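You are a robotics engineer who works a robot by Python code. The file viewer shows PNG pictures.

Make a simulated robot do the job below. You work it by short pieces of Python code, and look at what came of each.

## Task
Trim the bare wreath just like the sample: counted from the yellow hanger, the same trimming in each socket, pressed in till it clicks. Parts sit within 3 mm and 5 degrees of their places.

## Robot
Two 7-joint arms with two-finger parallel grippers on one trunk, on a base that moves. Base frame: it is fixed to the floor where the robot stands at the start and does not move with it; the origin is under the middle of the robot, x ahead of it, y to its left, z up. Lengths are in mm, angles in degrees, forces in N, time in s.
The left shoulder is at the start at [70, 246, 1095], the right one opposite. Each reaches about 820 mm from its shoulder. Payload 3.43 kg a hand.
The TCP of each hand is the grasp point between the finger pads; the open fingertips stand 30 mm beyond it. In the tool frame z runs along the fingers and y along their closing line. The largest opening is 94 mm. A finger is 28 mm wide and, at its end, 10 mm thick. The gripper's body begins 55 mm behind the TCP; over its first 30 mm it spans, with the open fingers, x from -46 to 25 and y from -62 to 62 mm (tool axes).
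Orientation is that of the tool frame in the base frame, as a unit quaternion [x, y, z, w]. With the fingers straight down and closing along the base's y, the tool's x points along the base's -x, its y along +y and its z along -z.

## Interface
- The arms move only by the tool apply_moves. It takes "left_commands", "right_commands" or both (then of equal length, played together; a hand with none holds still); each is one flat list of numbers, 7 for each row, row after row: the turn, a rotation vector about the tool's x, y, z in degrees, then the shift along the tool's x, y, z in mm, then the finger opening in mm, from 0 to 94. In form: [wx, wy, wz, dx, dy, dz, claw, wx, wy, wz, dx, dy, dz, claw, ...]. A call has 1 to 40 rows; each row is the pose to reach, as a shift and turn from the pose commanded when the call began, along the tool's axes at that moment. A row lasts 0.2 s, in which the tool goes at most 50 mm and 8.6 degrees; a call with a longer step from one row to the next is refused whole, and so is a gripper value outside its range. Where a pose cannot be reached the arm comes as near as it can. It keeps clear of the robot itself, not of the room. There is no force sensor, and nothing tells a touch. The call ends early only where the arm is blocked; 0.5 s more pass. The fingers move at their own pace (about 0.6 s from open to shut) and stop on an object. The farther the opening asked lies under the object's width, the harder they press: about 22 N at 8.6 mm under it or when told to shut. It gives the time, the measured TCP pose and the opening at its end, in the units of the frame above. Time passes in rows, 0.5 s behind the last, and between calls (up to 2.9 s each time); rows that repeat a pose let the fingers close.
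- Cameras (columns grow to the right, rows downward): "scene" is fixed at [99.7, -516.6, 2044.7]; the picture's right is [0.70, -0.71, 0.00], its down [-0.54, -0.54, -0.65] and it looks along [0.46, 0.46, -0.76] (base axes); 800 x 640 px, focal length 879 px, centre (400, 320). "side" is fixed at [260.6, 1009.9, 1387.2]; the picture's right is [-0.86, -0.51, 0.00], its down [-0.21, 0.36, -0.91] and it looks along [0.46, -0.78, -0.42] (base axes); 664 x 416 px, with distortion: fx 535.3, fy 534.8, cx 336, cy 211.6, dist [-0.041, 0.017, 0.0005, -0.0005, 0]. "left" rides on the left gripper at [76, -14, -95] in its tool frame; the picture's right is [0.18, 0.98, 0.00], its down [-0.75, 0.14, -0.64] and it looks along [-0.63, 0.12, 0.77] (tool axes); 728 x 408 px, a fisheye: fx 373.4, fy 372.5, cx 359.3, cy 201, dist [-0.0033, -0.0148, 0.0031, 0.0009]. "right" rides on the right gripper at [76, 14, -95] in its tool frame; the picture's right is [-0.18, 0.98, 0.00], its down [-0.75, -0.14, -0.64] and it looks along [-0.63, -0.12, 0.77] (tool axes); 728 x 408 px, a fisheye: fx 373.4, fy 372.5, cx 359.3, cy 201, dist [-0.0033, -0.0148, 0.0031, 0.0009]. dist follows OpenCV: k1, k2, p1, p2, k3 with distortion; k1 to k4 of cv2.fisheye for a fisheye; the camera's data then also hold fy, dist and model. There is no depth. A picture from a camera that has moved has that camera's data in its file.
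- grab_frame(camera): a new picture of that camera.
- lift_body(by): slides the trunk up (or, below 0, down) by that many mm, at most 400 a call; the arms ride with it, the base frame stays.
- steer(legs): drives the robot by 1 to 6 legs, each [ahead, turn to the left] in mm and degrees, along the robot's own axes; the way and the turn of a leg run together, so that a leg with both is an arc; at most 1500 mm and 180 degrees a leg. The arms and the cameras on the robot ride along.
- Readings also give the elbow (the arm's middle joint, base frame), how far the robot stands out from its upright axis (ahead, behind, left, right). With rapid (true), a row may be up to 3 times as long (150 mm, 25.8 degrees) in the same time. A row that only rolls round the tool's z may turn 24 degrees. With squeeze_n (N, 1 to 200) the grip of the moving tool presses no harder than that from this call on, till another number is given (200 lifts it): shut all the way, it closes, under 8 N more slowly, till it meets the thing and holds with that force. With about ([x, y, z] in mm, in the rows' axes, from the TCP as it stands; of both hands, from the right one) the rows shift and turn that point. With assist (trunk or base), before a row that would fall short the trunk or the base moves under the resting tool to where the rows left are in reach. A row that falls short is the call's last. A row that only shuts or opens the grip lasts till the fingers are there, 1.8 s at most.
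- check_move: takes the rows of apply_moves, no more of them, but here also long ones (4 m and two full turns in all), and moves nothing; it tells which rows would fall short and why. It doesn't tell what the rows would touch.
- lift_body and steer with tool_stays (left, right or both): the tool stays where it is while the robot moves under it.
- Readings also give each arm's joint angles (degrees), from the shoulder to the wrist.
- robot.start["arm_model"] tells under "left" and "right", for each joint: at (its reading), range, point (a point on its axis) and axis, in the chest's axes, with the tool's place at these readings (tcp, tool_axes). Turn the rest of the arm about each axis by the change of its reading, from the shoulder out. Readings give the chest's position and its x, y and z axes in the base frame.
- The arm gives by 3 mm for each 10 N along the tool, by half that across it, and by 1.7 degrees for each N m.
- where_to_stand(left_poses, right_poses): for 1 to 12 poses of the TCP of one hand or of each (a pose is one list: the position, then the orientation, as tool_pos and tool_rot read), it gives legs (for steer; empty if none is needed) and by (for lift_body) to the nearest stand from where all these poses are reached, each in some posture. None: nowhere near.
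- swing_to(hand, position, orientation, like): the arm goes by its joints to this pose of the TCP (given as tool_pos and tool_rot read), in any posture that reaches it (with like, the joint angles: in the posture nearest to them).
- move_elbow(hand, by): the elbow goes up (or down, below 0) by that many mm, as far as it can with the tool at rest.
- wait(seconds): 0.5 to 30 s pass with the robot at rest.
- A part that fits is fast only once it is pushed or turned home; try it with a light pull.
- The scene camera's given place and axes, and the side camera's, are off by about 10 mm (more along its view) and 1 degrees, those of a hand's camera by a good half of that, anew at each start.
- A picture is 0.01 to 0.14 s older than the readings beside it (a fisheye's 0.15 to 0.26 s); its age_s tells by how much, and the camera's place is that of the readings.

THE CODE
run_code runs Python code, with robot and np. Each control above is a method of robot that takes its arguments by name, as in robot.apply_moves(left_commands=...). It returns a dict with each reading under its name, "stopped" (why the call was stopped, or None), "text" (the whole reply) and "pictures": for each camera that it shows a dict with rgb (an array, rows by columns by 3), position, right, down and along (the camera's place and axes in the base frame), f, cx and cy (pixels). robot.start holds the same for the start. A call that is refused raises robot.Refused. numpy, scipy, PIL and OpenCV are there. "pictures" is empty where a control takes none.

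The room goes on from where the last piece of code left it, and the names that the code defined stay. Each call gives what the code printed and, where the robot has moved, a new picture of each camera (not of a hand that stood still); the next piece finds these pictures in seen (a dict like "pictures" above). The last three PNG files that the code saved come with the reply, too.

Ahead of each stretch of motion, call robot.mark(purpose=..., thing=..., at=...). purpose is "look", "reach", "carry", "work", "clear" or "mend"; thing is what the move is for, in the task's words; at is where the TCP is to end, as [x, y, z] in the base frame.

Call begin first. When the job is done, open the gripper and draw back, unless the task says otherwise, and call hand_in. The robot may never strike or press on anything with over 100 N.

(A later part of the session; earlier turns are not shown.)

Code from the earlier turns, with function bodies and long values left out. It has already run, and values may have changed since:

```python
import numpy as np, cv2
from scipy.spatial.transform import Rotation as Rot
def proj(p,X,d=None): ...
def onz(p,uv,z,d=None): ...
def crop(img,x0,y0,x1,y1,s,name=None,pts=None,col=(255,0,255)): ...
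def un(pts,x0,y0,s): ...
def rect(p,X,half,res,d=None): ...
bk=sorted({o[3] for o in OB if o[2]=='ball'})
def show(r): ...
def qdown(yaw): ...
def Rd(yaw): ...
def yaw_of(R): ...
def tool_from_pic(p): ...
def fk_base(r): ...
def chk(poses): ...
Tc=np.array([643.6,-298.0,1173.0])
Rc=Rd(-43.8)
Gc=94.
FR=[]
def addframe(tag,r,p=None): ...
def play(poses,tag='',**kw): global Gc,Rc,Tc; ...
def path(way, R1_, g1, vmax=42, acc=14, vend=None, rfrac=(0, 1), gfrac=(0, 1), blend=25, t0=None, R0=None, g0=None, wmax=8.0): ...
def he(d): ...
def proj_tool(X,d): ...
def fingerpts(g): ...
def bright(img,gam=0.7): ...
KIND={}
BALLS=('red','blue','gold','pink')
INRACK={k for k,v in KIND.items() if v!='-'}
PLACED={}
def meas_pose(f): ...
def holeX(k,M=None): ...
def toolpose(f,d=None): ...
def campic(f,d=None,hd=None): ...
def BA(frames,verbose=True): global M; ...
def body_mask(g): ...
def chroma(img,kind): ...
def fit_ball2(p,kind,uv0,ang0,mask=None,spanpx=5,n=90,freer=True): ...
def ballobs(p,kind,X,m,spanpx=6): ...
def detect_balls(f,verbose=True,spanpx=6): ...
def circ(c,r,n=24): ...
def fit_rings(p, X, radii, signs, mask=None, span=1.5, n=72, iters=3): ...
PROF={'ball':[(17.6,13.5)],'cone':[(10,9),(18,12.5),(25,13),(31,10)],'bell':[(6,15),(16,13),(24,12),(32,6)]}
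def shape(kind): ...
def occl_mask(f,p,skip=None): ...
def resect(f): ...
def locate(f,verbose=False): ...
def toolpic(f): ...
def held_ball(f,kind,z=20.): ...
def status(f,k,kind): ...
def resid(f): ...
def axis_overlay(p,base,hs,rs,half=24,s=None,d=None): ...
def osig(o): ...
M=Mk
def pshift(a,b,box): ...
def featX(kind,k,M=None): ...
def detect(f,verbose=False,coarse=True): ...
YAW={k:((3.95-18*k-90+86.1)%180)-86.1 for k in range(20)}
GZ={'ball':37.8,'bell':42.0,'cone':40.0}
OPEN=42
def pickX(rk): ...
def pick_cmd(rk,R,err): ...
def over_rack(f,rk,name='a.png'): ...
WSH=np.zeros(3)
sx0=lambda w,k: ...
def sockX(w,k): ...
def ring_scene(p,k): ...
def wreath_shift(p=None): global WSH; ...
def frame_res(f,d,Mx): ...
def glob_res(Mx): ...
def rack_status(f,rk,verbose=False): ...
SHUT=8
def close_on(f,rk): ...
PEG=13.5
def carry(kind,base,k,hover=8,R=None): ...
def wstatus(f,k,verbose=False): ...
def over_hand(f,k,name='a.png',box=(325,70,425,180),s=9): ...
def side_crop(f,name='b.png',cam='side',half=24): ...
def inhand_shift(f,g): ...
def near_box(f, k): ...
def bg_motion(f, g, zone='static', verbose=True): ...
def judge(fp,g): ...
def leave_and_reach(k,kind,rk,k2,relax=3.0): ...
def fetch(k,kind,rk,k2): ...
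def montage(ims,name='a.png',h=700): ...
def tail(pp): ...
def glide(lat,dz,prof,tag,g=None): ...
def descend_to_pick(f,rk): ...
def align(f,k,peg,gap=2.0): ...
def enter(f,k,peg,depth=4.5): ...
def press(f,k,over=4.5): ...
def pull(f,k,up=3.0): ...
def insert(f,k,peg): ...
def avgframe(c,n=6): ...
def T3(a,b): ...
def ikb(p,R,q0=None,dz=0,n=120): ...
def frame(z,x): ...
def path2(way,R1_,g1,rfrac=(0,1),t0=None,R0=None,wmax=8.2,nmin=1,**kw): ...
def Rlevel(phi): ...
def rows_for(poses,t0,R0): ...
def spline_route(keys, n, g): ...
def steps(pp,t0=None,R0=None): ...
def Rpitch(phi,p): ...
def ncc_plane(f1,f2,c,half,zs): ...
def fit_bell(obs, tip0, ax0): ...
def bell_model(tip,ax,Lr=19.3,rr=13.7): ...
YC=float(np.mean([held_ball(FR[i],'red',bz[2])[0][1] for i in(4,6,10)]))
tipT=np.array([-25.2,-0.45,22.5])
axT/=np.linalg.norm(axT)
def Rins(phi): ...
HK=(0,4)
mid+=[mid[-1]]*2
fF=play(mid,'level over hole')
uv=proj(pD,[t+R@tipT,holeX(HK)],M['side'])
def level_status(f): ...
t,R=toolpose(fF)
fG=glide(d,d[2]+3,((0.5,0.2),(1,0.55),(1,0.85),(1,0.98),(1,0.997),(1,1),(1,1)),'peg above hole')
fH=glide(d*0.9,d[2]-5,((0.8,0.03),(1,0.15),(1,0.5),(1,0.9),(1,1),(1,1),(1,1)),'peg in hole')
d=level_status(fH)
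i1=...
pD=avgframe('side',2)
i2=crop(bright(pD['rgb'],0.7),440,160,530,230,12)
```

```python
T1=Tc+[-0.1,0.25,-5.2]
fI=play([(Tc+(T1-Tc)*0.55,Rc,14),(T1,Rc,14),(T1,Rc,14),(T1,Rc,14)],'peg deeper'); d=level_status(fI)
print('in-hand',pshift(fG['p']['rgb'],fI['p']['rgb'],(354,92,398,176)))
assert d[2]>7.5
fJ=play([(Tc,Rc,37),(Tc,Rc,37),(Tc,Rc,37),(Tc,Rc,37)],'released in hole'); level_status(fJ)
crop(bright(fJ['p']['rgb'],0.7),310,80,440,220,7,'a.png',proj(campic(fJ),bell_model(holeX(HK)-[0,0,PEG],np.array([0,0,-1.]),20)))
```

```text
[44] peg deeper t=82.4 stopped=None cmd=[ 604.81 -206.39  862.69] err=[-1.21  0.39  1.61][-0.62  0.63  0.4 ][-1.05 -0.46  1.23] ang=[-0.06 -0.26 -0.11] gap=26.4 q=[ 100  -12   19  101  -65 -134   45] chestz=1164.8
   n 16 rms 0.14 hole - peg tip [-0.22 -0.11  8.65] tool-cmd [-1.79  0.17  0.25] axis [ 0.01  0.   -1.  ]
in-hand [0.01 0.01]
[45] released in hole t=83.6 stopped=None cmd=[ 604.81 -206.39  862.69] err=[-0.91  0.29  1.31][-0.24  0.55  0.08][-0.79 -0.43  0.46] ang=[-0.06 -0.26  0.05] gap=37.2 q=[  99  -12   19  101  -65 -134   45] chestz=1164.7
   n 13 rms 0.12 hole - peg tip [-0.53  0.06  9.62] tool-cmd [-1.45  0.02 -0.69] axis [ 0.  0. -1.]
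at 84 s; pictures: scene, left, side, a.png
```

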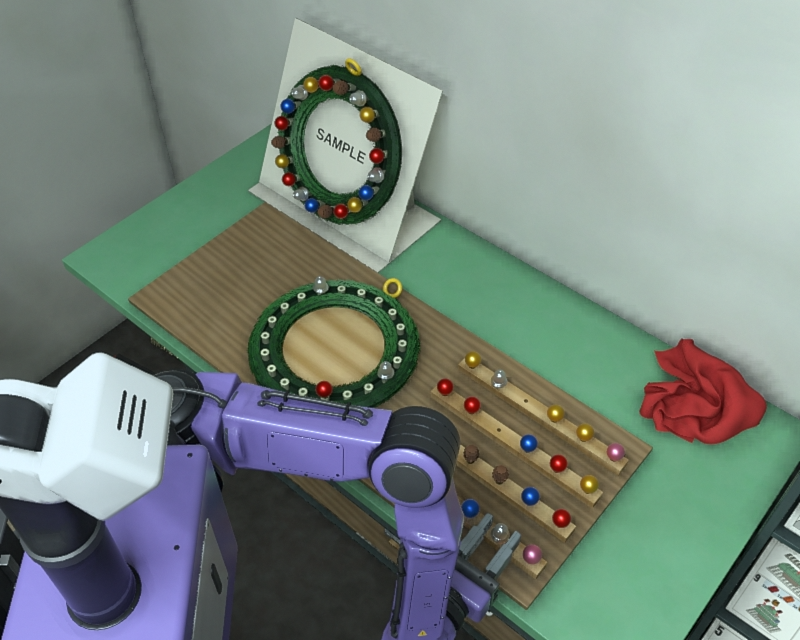

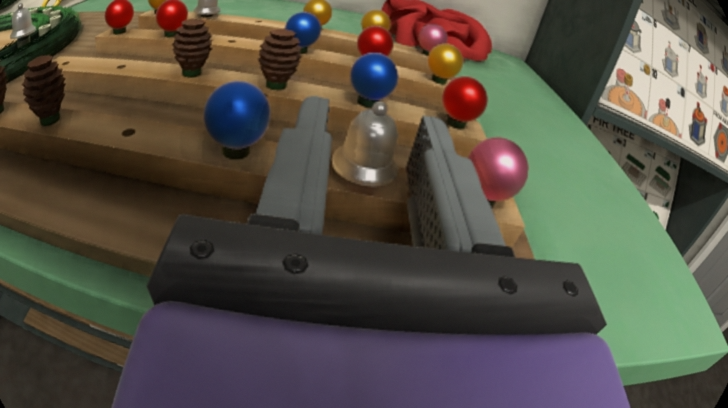

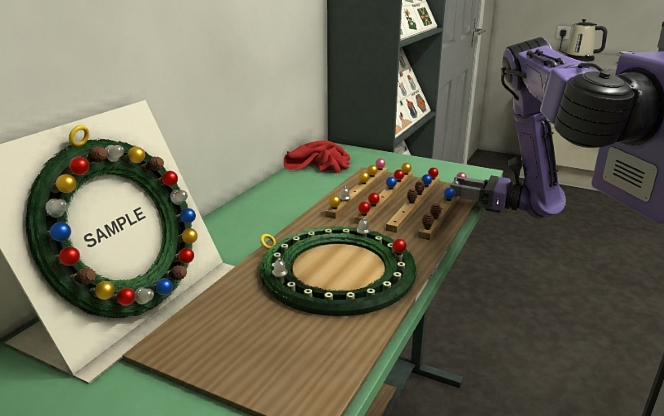

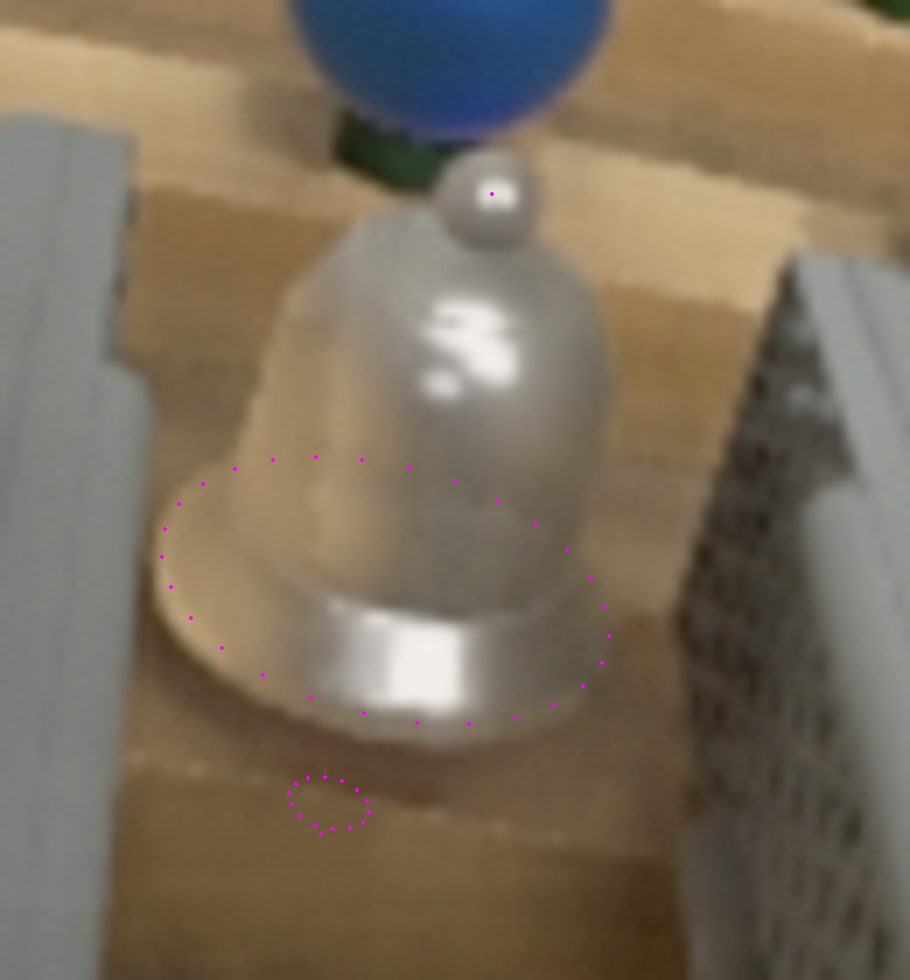

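```python
KIND[(2,2)]='-'; KIND[(0,4)]='bell'; INRACK.add((0,4)); bk_all=list(bk)
db0=detect_balls
def detect_balls(f,verbose=True,spanpx=6):
    p=campic(f); out=[]
    for k in bk:
        if k not in f.setdefault('inrack',set(INRACK)) or KIND[k] not in BALLS: continue
        o=ballobs(p,KIND[k],featX('ball',k),occl_mask(f,p,skip=k),spanpx)
        if o is None: continue
        if verbose: print('  ball',k,KIND[k],*o[3])
        if o[2]: out.append(('ball',k,o[0],o[1]))
    return out
PROF['bell']=[(6,14),(14,11),(22,10),(32,5)]; PROF['ball']=[(18,13.6),(3,6)]
def ncc_small(f1,f2,c,zs):
    out=[]
    for z in zs:
        a=rect(campic(f1),np.r_[c,z],4,0.4)[0].mean(2); b=rect(campic(f2),np.r_[c,z],4,0.4)[0].mean(2); a-=a.mean(); b-=b.mean(); out.append((a*b).sum()/np.sqrt((a*a).sum()*(b*b).sum()))
    return float(zs[int(np.argmax(out))]),round(float(max(out)),2)
for f1,f2,kk in((FR[14],FR[27],5.6),(FR[35],FR[37],2.0),(FR[6],FR[14],6.0)):
    for rr in(98,104,136,142):
        a=np.radians(M['w'][4]-18*kk); print(rr,ncc_small(f1,f2,M['w'][:2]+rr*np.array([np.cos(a),np.sin(a)]),np.arange(838,858,0.25)),end=' ')
    print()
print('socket top',M['w'][2])
GZ.update(bell=29.5,ball=36.5,cone=39.0); ERR_R=np.array([-1.1,-0.3,-0.2]); ERR_W=np.array([-1.4,-1.0,-0.3])
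YAW[1]=YAW[11]=-104.1
Rv=Rd(-86.2); Pv=pick_cmd((0,4),Rv,ERR_R)
mR=lambda u:Rot.from_rotvec(Rot.from_matrix(Rv@Rc.T).as_rotvec()*u).as_matrix()@Rc
keys=[(0,Tc,Rc),(0.16,Tc+[0,0,42],mR(0.02)),(0.42,Tc+[12,0,80],mR(0.35)),(0.72,Pv+[0,0,75],mR(0.85)),(0.86,Pv+[0,0,52],Rv),(1,Pv+[0,0,20],Rv)]
mid=spline_route(keys,30,OPEN); mid=[(t,R,37 if i<5 else OPEN) for i,(t,R,g_) in enumerate(mid)]; mid=tail(mid); print(steps(mid),len(mid))
for t,R,g_ in mid[::2]:
    C=np.array([(x,y,z) for x in(-14,14) for y in(-31,31) for z in(30,)]+[(-46,y,z) for y in(-25,25) for z in(-55,-100)]+[(x,y,-55) for x in(-25,25) for y in(-62,62)])@R.T+t
    print(t.round(),'fingers low',C[:4,2].min().round(),'body low',C[4:][C[4:,2].argmin()].round())
print(robot.check_move(left_commands=rows_for(mid+[(Pv,Rv,OPEN)],Tc,Rc))['text'])
```

```text
98 (857.75, 0.38) 104 (851.0, 0.29) 136 (848.25, 0.7) 142 (848.75, 0.48) 
98 (852.5, 0.25) 104 (855.25, 0.71) 136 (856.0, 0.46) 142 (851.75, 0.88) 
98 (853.75, 0.87) 104 (857.75, 0.55) 136 (847.75, 0.25) 142 (846.0, 0.57) 
socket top 854.6680381953018
(np.float64(9.950491866776588), np.float64(7.499176804938479)) 33
[ 605. -206.  865.] fingers low 850.0 body low [ 547. -189.  818.]
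[ 605. -206.  880.] fingers low 865.0 body low [ 547. -190.  834.]
[ 605. -206.  899.] fingers low 884.0 body low [ 547. -190.  853.]
[ 606. -206.  913.] fingers low 895.0 body low [ 545. -196.  869.]
[ 609. -206.  927.] fingers low 903.0 body low [ 544. -206.  887.]
[ 613. -206.  937.] fingers low 907.0 body low [ 545. -219.  907.]
[ 617. -206.  943.] fingers low 907.0 body low [ 548. -233.  925.]
[ 620. -206.  946.] fingers low 907.0 body low [ 554. -244.  943.]
[ 623. -205.  949.] fingers low 908.0 body low [ 538. -217.  961.]
[ 625. -204.  951.] fingers low 911.0 body low [ 545. -225.  976.]
[ 626. -203.  951.] fingers low 915.0 body low [ 554. -230.  990.]
[ 626. -203.  942.] fingers low 910.0 body low [ 561. -232.  992.]
[ 626. -203.  927.] fingers low 897.0 body low [ 687. -174.  981.]
[ 626. -203.  911.] fingers low 880.0 body low [ 687. -173.  965.]
[ 626. -203.  898.] fingers low 868.0 body low [ 687. -174.  953.]
[ 626. -203.  896.] fingers low 866.0 body low [ 604. -251.  951.]
[ 626. -203.  896.] fingers low 866.0 body low [ 604. -251.  951.]
every row is in reach
at 84 s; pictures: scene, side
```

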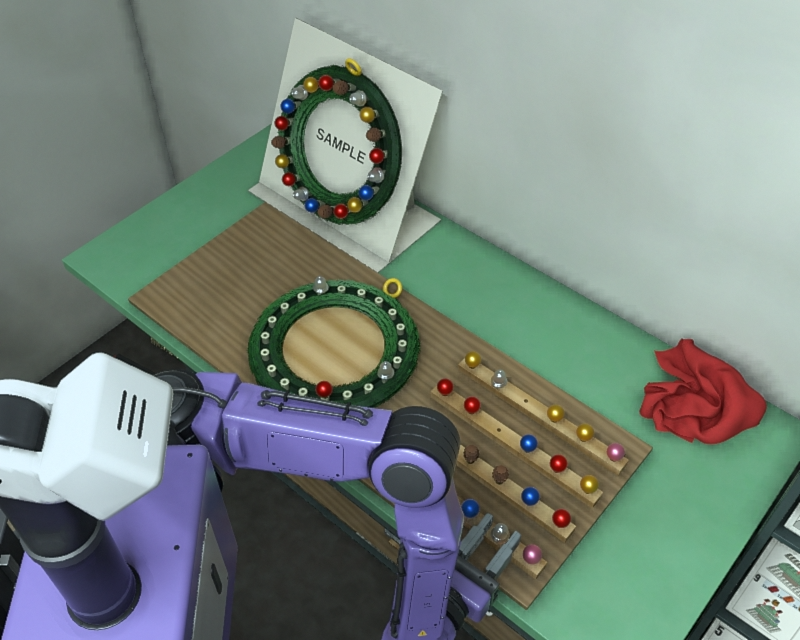

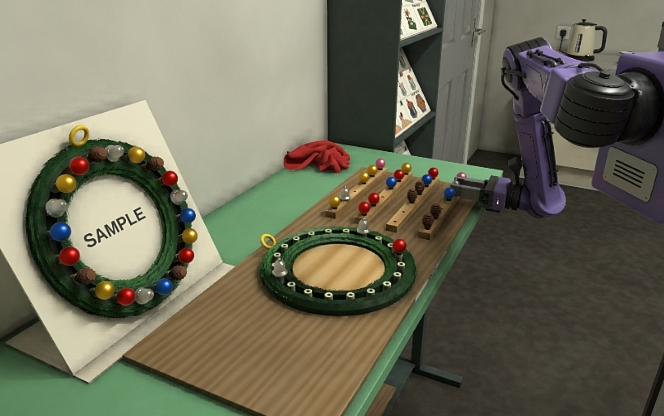

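```python
GZ['bell']=30.0
robot.mark(purpose='mend',thing='bell stood back in the rack, gripped anew from above',at=list(Pv.round(1)))
f=play(mid,'over rack (0,4)'); wreath_shift(); f=rack_status(f,(0,4))
def over_rack(f,rk,name='a.png'):
    X=pickX(rk); sh=shape(KIND[rk])
    P={'bell':[(5.5,13.7),(32.8,3)],'cone':[(21,12),(35,7.5)],'ball':[(18.1,0.1)]}[sh]
    return crop(bright(f['p']['rgb']),300,60,450,215,6,name,proj(campic(f),np.concatenate([circ(X+[0,0,h],r) for h,r in P])))
def over_hand(f,k,name='a.png',box=(320,70,430,205),s=8):
    kind,b=f['held']; P={'bell':[(5.5,13.7),(32.8,3)],'cone':[(21,12),(35,7.5),(-PEG+2.6,2.6)],'ball':[(-PEG+2.6,2.6)]}[shape(kind)]
    pts_=np.r_[proj_tool(np.concatenate([circ(b-[0,0,h],r) for h,r in P]),M['he']),proj(campic(f),circ(sockX(M['w'],k),7.1))]
    return crop(bright(f['p']['rgb']),*box,s,name,pts_)
over_rack(f,(0,4))
```

```text
[46] over rack (0,4) t=90.3 stopped=None cmd=[ 626.31 -203.34  896.21] err=[-1.01  0.64  0.99][-1.39  1.12 -0.22][-0.2   0.84  1.63] ang=[ 0.    0.   -0.07] gap=42.4 q=[111  51  52 107 -61 -78  29] chestz=1166.5
   wreath shift [0.89 0.16 0.45] n 6 rms 0.07
   n=5 rms=0.08 sg=[0.29 0.28 0.45] base in tool [-0.19 -0.34 49.92] tool-cmd [-0.65  0.03  0.22] tilt [-0.14  0.05 -0.16]
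at 90 s; pictures: scene, left, side, a.png
```

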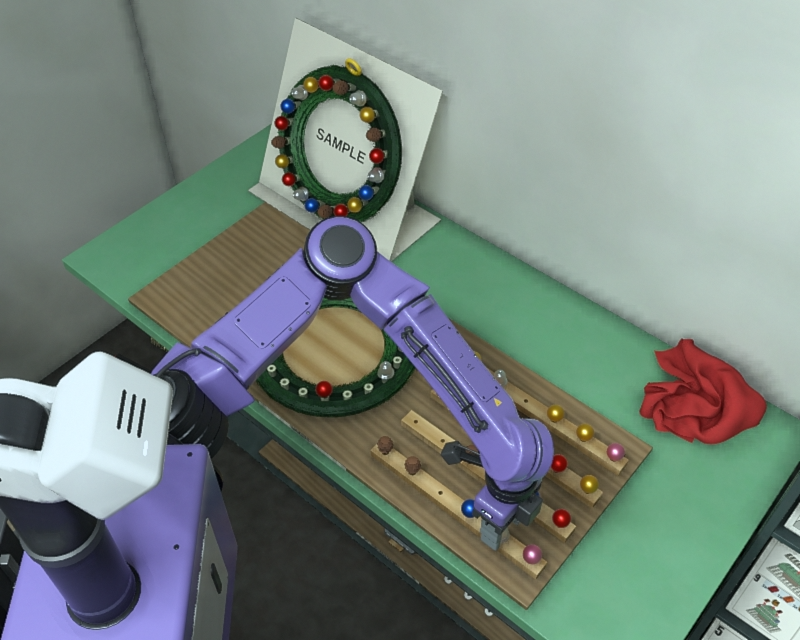

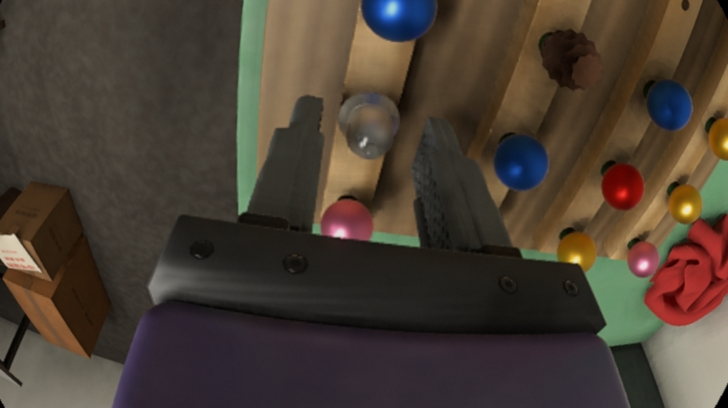

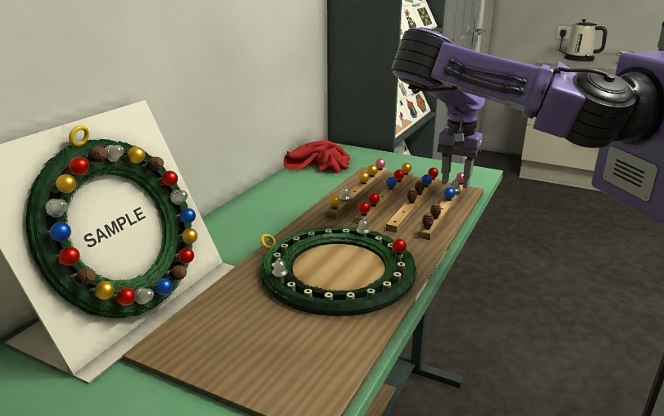

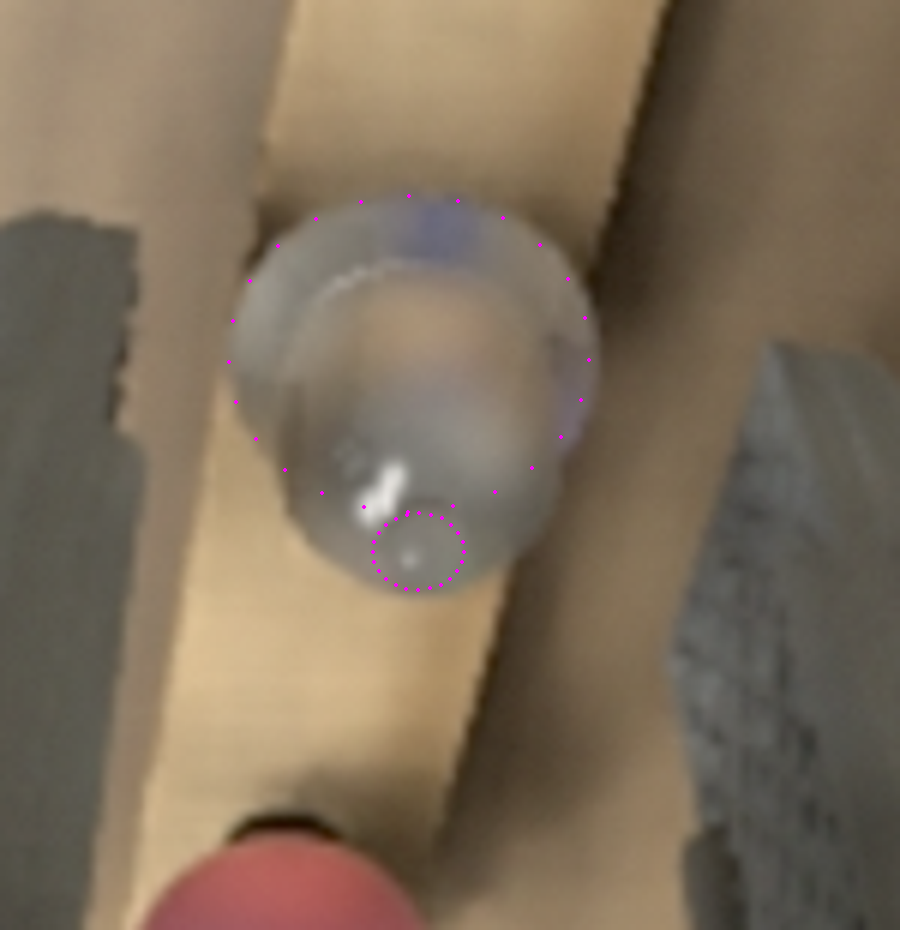

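```python
E=onz(campic(f),un([(272,110),(622,165),(168,650),(462,700)],300,60,6),M['z'][1]); n_=np.array([np.cos(np.radians(M['grid'][2])),np.sin(np.radians(M['grid'][2])),0]); print((E-holeX((0,4)))@n_,'elbow',f['r']['left_elbow'])
GZ['bell']=30.8
f['inhand']=f['inhand']+[0,0.3,0]
f=descend_to_pick(f,(0,4)); over_rack(f,(0,4))
```

```text
[-13.44  13.14 -14.1   11.87] elbow [615.7, 104.7, 1220.3]
[47] at (0, 4) t=91.6 stopped=None cmd=[ 626.18 -203.58  877.09] err=[ 0.22 -0.42  0.51][-0.37  1.36 -2.12][ 0.27 -0.92  0.66] ang=[-0.01  0.16 -0.07] gap=42.4 q=[107  51  53 106 -64 -76  29] chestz=1166.8
   n=4 rms=0.06 sg=[0.31 0.29 0.42] base in tool [ 0.12  0.29 30.37] tool-cmd [-1.18 -0.15 -0.21] tilt [-0.08  0.02 -0.12]
at 92 s; pictures: scene, left, side, a.png
```

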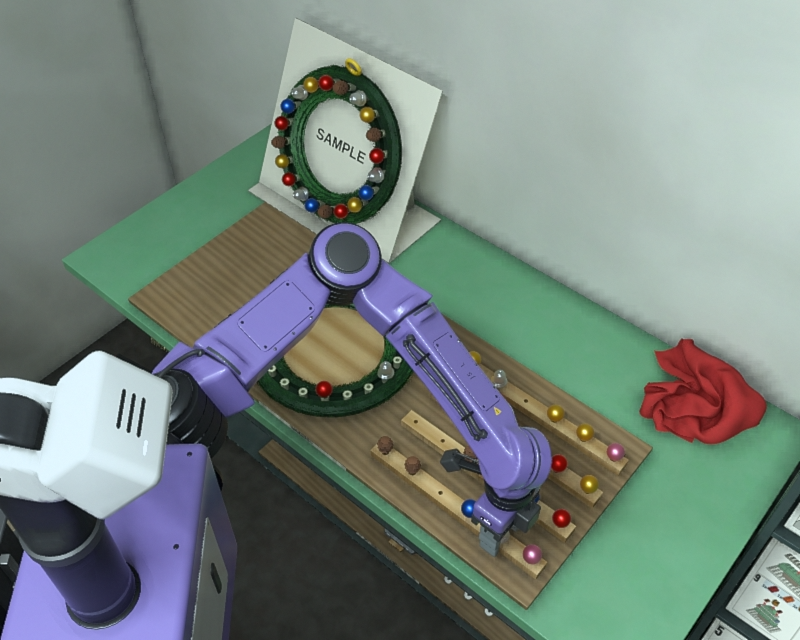

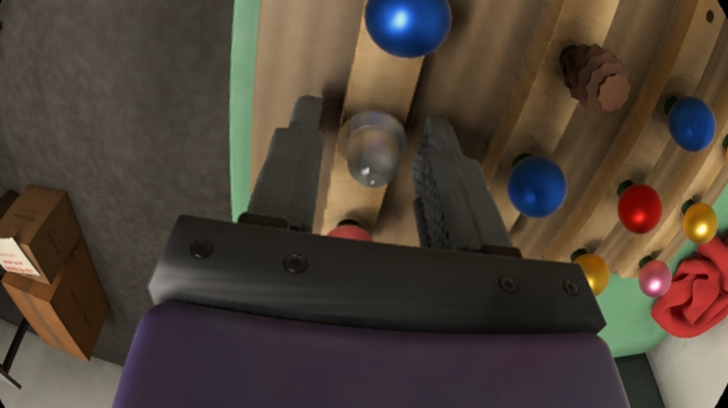

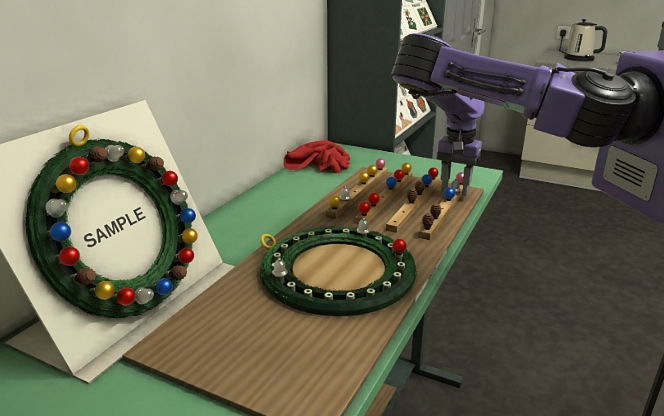

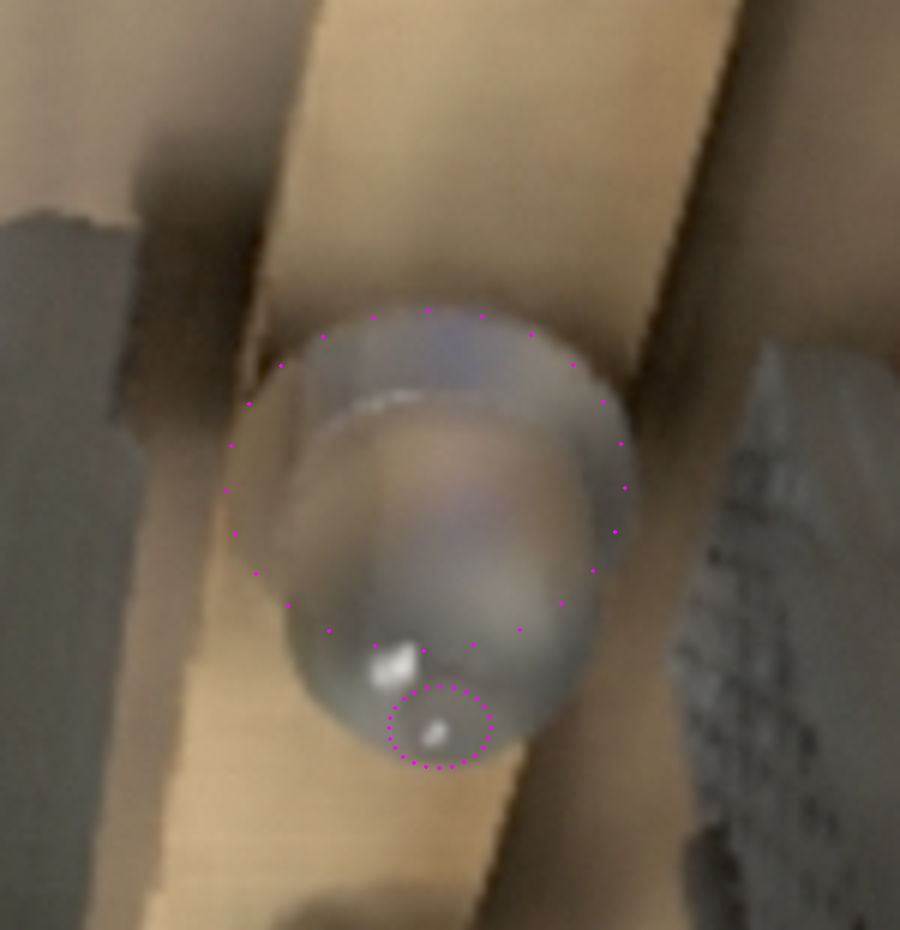

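```python
def close_on(f,rk,extra=np.zeros(3)):
    t,R=toolpose(f); e=f['inhand']+extra-[f['inhand'][0],YC,GZ[shape(KIND[rk])]]; e=np.clip(e,-1.2,1.2); T1=Tc+R@e*0.8
    g=play([(T1,Rc,33),(T1,Rc,SHUT),(T1,Rc,SHUT),(T1,Rc,SHUT)],f'closed {rk}'); g['inrack']=set(INRACK); rack_status(g,rk); INRACK.discard(rk)
    return g
def inhand_shift(f,g):
    box={'ball':(358,120,400,178),'bell':(354,118,398,180),'cone':(356,108,392,165)}[shape(f['held'][0])]
    return pshift(f['p']['rgb'],g['p']['rgb'],box)
def extract(fc,rk,k):
    kind=KIND[rk]; b=fc['inhand']; robot.mark(purpose='carry',thing=f'{kind} to socket {k}',at=list((sockX(M['w'],k)+[0,0,b[2]]).round(1)))
    g=glide(np.zeros(3),24,((0,0.12),(0,0.35),(0,0.65),(0,0.92),(0,1),(0,1)),f'out of {rk}'); fc['held']=g['held']=(kind,b.copy())
    g['slip']=inhand_shift(fc,g); print('   in-hand shift',g['slip']); return g
fc=close_on(f,(0,4),np.array([0,0.3,0])); i1=over_rack(fc,(0,4),None)
fe=extract(fc,(0,4),1); rack_status(fe,(0,4))
montage([i1,over_hand(fe,1,None)],h=800)
```

```text
[48] closed (0, 4) t=93.0 stopped=None cmd=[ 626.6  -203.55  877.43] err=[-0.6  -0.65 -0.13][-1.09  1.16 -2.71][-0.36 -1.39  0.55] ang=[-0.01  0.16 -0.07] gap=26.1 q=[107  51  53 106 -64 -76  29] chestz=1166.8
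   n=4 rms=0.06 sg=[0.3  0.28 0.4 ] base in tool [ 0.17  0.04 29.78] tool-cmd [-1.3  -0.22 -1.15] tilt [-0.08  0.1  -0.12]
[49] out of (0, 4) t=94.8 stopped=None cmd=[ 626.6  -203.55  901.43] err=[ 1.3  -1.75  1.87][-1.15 -0.89  0.26][ 0.13 -2.54  0.97] ang=[-0.01  0.16 -0.07] gap=26.0 q=[111  51  53 106 -60 -79  29] chestz=1166.8
   in-hand shift [1.21 0.12]
   n=6 rms=0.09 sg=[0.27 0.27 0.45] base in tool [ 1.26 -0.7  54.44] tool-cmd [-0.4  -1.22 -0.49] tilt [-0.08  0.14 -0.15]
at 95 s; pictures: scene, left, side, a.png
```

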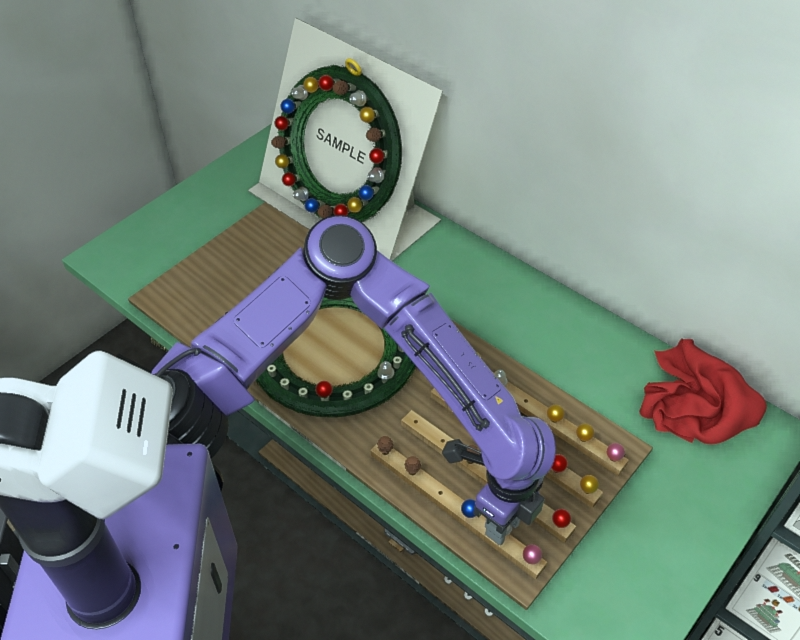

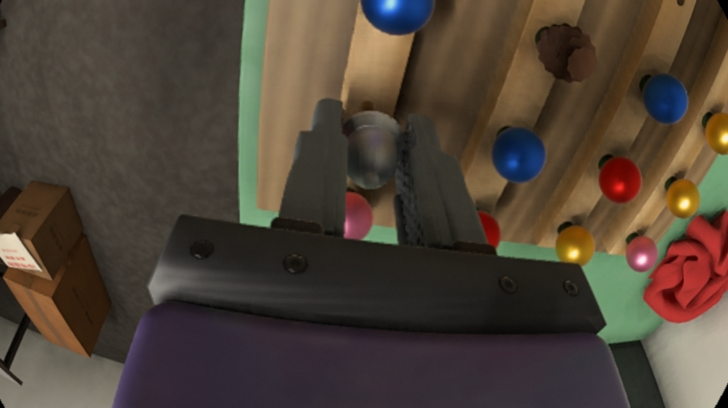

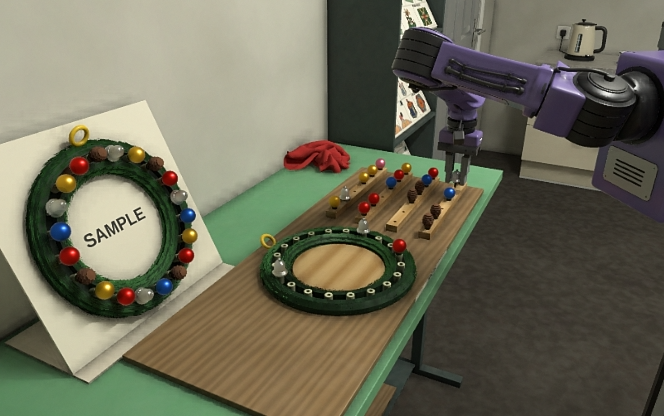

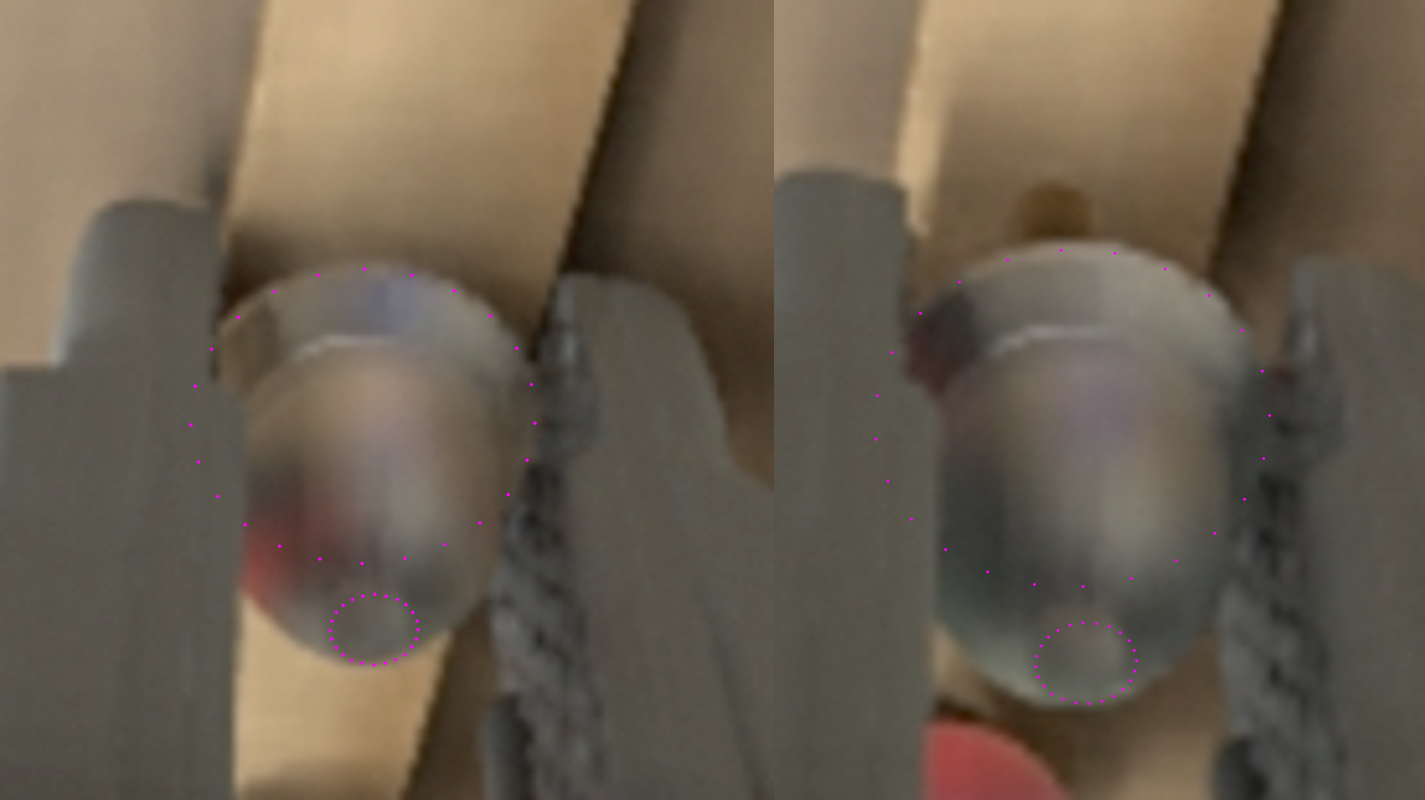

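```python
def carry(fe,k,hover=8):
    kind,base=fe['held']; R=Rd(YAW[k]); seat=sockX(M['w'],k)-R@base-ERR_W
    tgt=seat+[0,0,PEG+hover]; zt=M['w'][2]+37+base[2]+PEG+16
    pp=tail(path([np.r_[Tc[:2],zt],np.r_[tgt[:2],zt],tgt],R,Gc,blend=20,rfrac=(0.15,0.8),vmax=38,acc=12))
    f=play(pp,f'over {k}'); f['held']=(kind,base.copy()); wstatus(f,k); print('   in-hand shift',inhand_shift(fe,f),'elbow',f['r']['left_elbow']); return f
fe['held']=('bell',np.array([0.55,0.1,29.8]))
f=carry(fe,1); resid(f); montage([over_hand(fe,1,None),over_hand(f,1,None),side_crop(f,None)],h=700)
```

```text
[50] over 1 t=99.0 stopped=None cmd=[821.97 213.35 906.27] err=[ 1.43 -0.15 -1.97][ 0.36 -0.85 -2.87][ 0.93 -0.41  0.06] ang=[0.   0.   0.13] gap=26.0 q=[ 130  106   50   81  -66 -107  -47] chestz=1165.9
   n=5 rms=0.08 sg=[0.11 0.14 0.47] socket in tool [ 0.5  -1.58 50.28] tool-cmd [ 0.26 -1.39 -1.32] tilt [0.04 0.02 0.11]
   in-hand shift [-0.51 -4.38] elbow [504.2, 315.7, 1113.8]
     sock 0 [ 0.02 -0.01];     sock 7 [-0.11 -0.11];     sock 9 [0.06 0.03];     sock 10 [0.13 0.1 ];     pball 8 [-0.28  0.33];
at 99 s; pictures: scene, left, side, a.png
```

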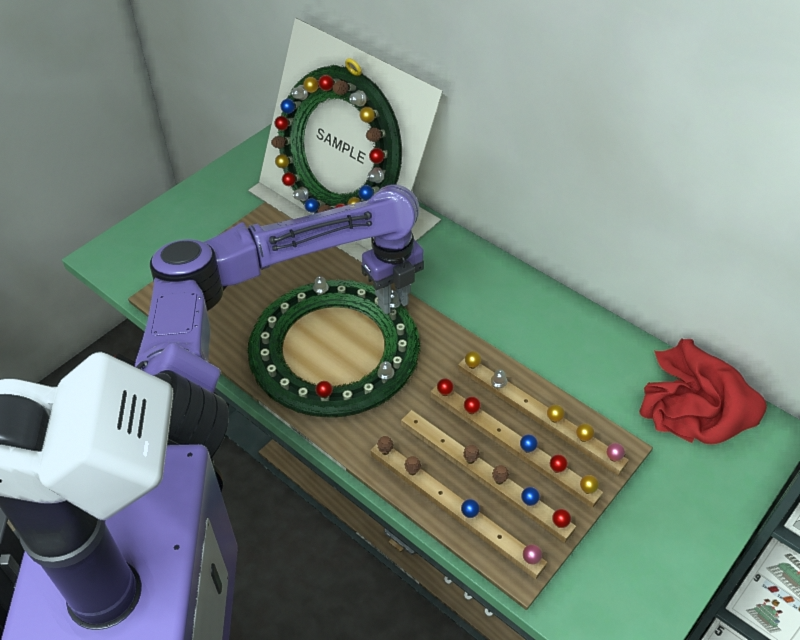

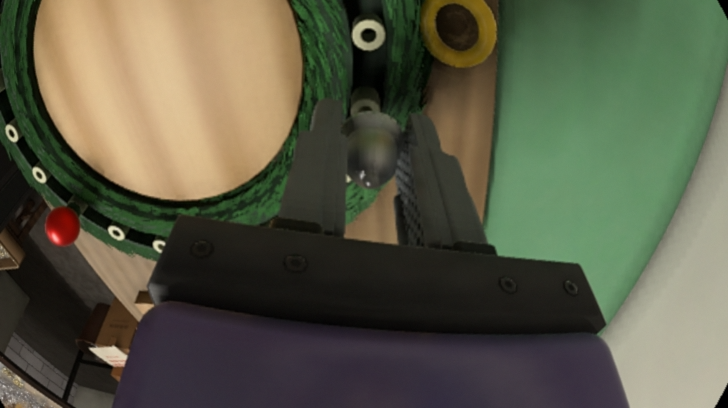

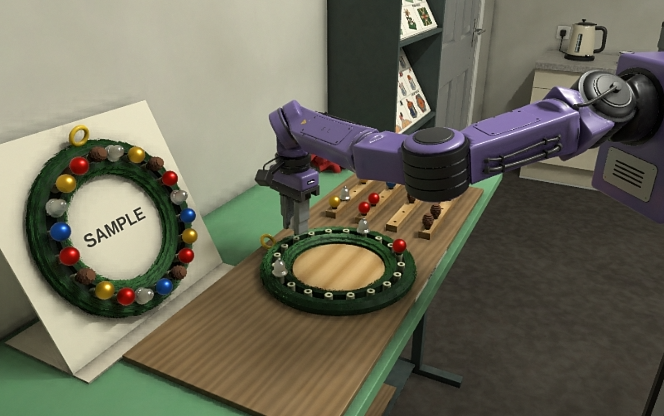

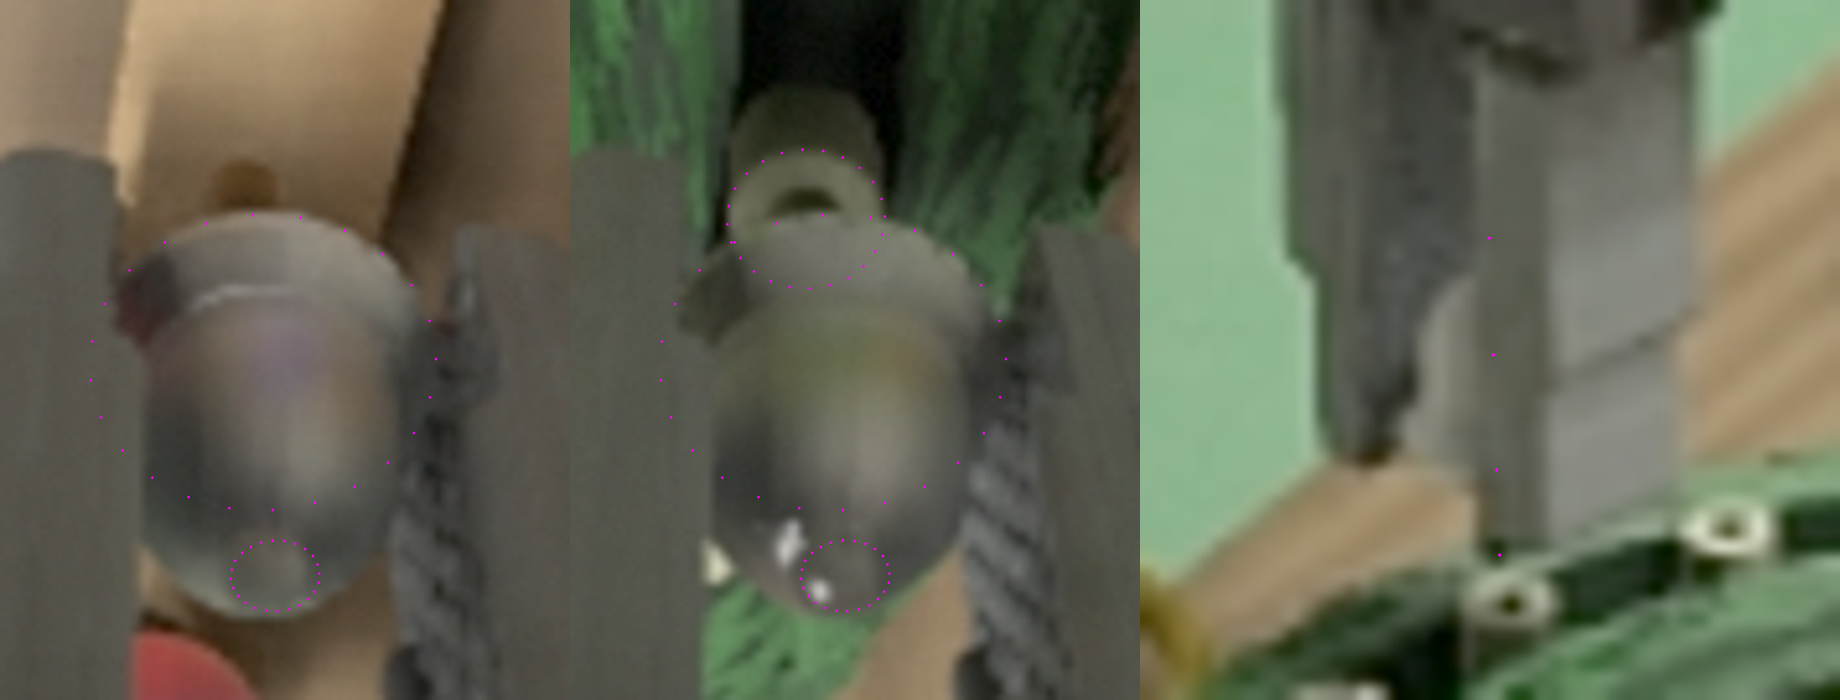

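```python
def pull(f,k,up=2.6):
    g=glide(np.zeros(3),f['zero']+up-Tc[2],((0,0.5),(0,0.9),(0,1),(0,1),(0,1)),f'pull {k}'); g['held']=f['held']; wstatus(g,k); return judge(f,g)
def insert(f,k,peg):
    e=f['sock'][:2]-peg
    if np.linalg.norm(e)>0.6: f=align(f,k,peg); e=f['sock'][:2]-peg
    print('   offset before entering',e)
    if np.linalg.norm(e)>1.6: print('STOP: not lined up'); return f
    f=enter(f,k,peg)
    if abs(f['lag'])>2.0 or np.abs(f['slip']).max()>1.2: print('STOP: entry doubtful'); return f
    f=press(f,k)
    if f['gap']>1.2: print('STOP: not down'); return f
    return pull(f,k)
f=insert(f,1,np.array([0.55,0.35])); over_hand(f,1,s=6)
```

```text
[51] aligned 1 t=100.1 stopped=None cmd=[820.07 213.77 901.29] err=[-1.07 -0.67 -0.79][-1.35  1.13 -1.47][ 0.01 -0.14  1.32] ang=[0.02 0.16 0.13] gap=26.0 q=[ 130  107   50   82  -67 -106  -48] chestz=1165.9
   n=5 rms=0.08 sg=[0.1  0.14 0.45] socket in tool [ 0.32  1.88 46.38] tool-cmd [-1.11 -0.8  -0.23] tilt [0.04 0.09 0.1 ]
   offset before entering [-0.23  1.53]
[52] enter 1 t=101.4 stopped=None cmd=[821.28 213.27 893.7 ] err=[-1.08 -1.07  1.3 ][ 0.08  0.07 -0.23][-0.09 -0.71  1.42] ang=[0.   0.   0.13] gap=26.0 q=[ 130  106   49   81  -67 -104  -48] chestz=1165.9
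   n=5 rms=0.08 sg=[0.09 0.14 0.47] socket in tool [ 0.57  0.28 38.97] tool-cmd [-0.88 -0.94 -0.06] tilt [0.06 0.01 0.13]
   lag 0.17 in-hand shift [0.02 0.04]
[53] press 1 t=102.7 stopped=None cmd=[821.4  213.25 880.2 ] err=[-1.3  -0.45  4.8 ][-0.61  0.45  4.81][0.18 0.33 5.13] ang=[ 0.16 -0.02  0.13] gap=26.0 q=[ 130  106   47   80  -68 -102  -50] chestz=1165.3
   n=4 rms=0.06 sg=[0.07 0.15 0.47] socket in tool [ 0.2   0.13 29.66] tool-cmd [-0.8  -0.62  4.12] tilt [ 0.12 -0.05  0.23]
   collar gap -0.14 give 4.36 in-hand shift [ 0.11 -0.17]
[54] pull 1 t=103.8 stopped=None cmd=[821.4  213.25 887.16] err=[-0.3   0.55  1.34][-2.25  0.66 -2.04][-1.44  1.    0.45] ang=[0.04 0.32 0.2 ] gap=26.0 q=[ 130  106   48   81  -67 -103  -49] chestz=1165.1
   n=4 rms=0.08 sg=[0.08 0.15 0.5 ] socket in tool [-0.19  0.19 30.92] tool-cmd [-0.6  -0.25 -1.58] tilt [0.16 0.26 0.22]
   hand rose 1.48 against the table [-0.36  0.49], -0.05 against the wreath; in-hand shift [-0.12  0.18]; holds=True
at 104 s; pictures: scene, left, side, a.png
```

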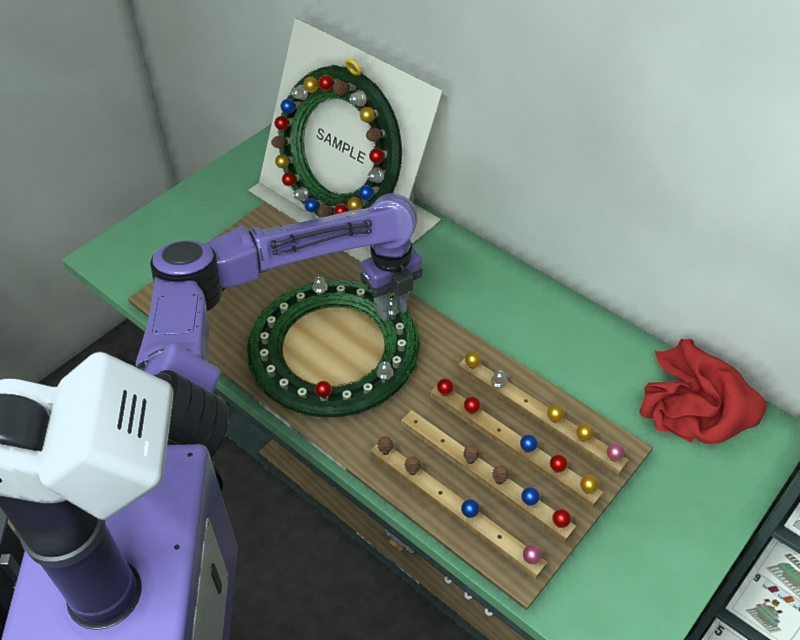

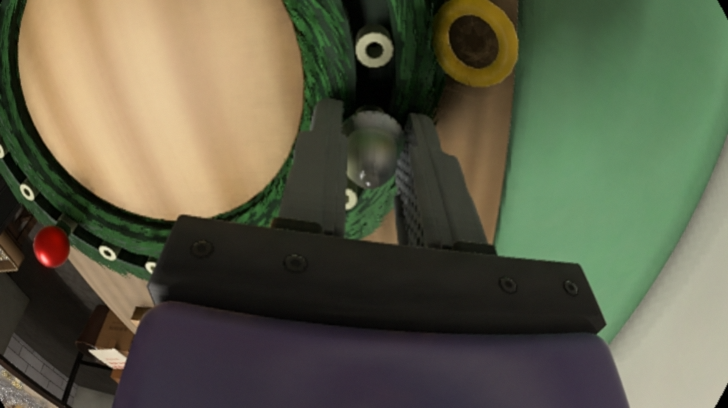

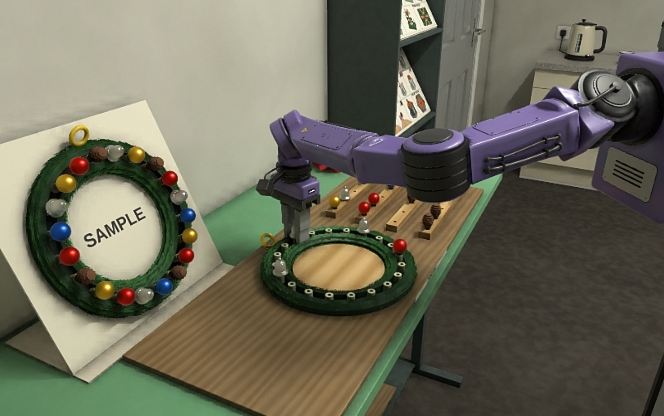

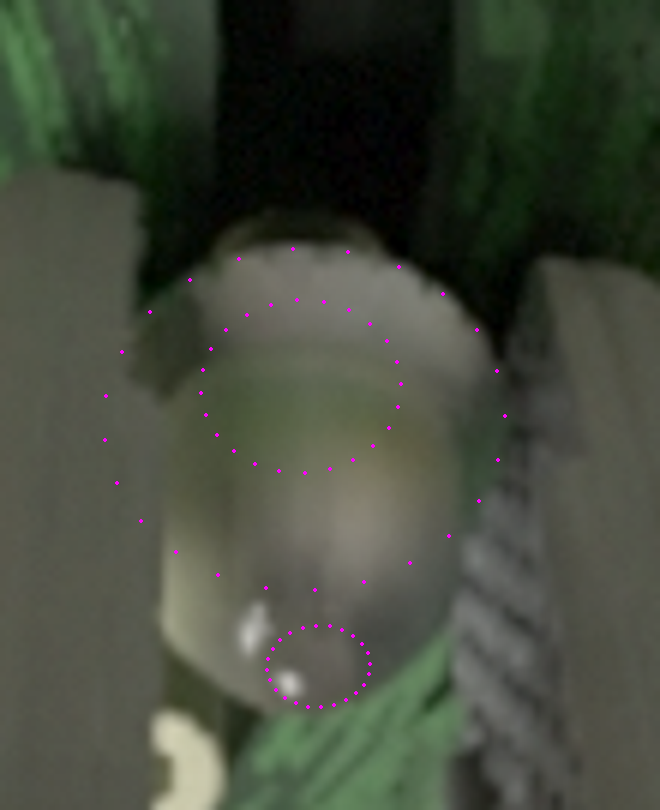

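```python
ERR_W=np.array([-1.1,-1.05,-0.2]); ERR_R=np.array([-1.1,-0.3,-0.3])
play0=play
def play(poses,tag='',**kw):
    if len(poses)>10:
        tx=robot.check_move(left_commands=rows_for(poses,Tc,Rc))['text']
        assert 'every row is in reach' in tx,tx
    return play0(poses,tag,**kw)
def align(f,k,peg,gap=2.0):
    t,R=toolpose(f); b=f['held'][1]; d=R@(f['sock']-[peg[0],peg[1],b[2]+PEG+gap])+0.55*np.clip((t-Tc)-ERR_W,-1.5,1.5)
    g=glide(d,d[2],((0.85,0.55),(1,0.95),(1,0.99),(1,1),(1,1)),f'aligned {k}'); g['held']=f['held']; return wstatus(g,k)
def descend_to_pick(f,rk):
    t,R=toolpose(f); d=R@(f['inhand']-[0,YC,GZ[shape(KIND[rk])]])+0.4*np.clip((t-Tc)-ERR_R,-1.5,1.5)
    return rack_status(glide(d,d[2],((0.8,0.35),(1,0.8),(1,0.97),(1,0.995),(1,1),(1,1)),f'at {rk}'),rk)
def leave_and_reach(k,kind,rk,k2,relax=2.6):
    robot.mark(purpose='clear',thing=f'{kind} in socket {k}',at=list((Tc+[0,0,40]).round(1)))
    T=Tc-[0,0,relax]
    play([(T,Rc,Gc),(T,Rc,OPEN)],'open'); PLACED[k]=kind
    R=Rd(YAW[k2]); tgt=pick_cmd(rk,R,ERR_R)
    robot.mark(purpose='reach',thing=f'{KIND[rk]} in the rack, for socket {k2}',at=list(tgt.round(1)))
    f=play(tail(path([np.r_[Tc[:2],953],np.r_[tgt[:2],953],tgt+[0,0,16]],R,OPEN,rfrac=(0.22,0.82),blend=20)),f'over rack {rk}')
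    wreath_shift(); return rack_status(f,rk)
f=fetch(1,'bell',(3,1),11); print('elbow',f['r']['left_elbow']); over_rack(f,(3,1))
```

```text
[55] open t=104.7 stopped=None cmd=[821.4  213.25 884.56] err=[-0.4   0.85  1.24][-1.25 -0.6   1.83][-0.26  0.43  1.84] ang=[-0.41 -0.03  0.2 ] gap=42.0 q=[ 130  106   48   81  -68 -102  -50] chestz=1165.2
[56] over rack (3, 1) t=107.6 stopped=None cmd=[839.28 -20.87 893.61] err=[1.42 0.47 0.09][-0.04  0.12 -1.67][1.18 0.49 0.42] ang=[0.09 0.07 0.13] gap=42.0 q=[112  68  46  76 -52 -82 -34] chestz=1165.2
   wreath shift [-0.11  0.55  0.47] n 12 rms 0.12
   n=7 rms=0.15 sg=[0.1  0.14 0.15] base in tool [ 0.72 -1.92 46.86] tool-cmd [ 0.65 -1.54 -0.24] tilt [ 0.08 -0.01  0.2 ]
[57] at (3, 1) t=108.9 stopped=None cmd=[838.12 -20.17 877.57] err=[-0.32  1.57  0.83][-0.52  1.04  0.42][0.33 1.42 0.75] ang=[0.09 0.07 0.13] gap=42.0 q=[110  68  45  76 -53 -80 -35] chestz=1165.2
   n=7 rms=0.11 sg=[0.09 0.12 0.13] base in tool [-0.92  0.45 30.87] tool-cmd [-0.08 -0.03 -0.19] tilt [0.04 0.02 0.2 ]
elbow [602.3, 186.7, 1188.8]
at 109 s; pictures: scene, left, side, a.png
```

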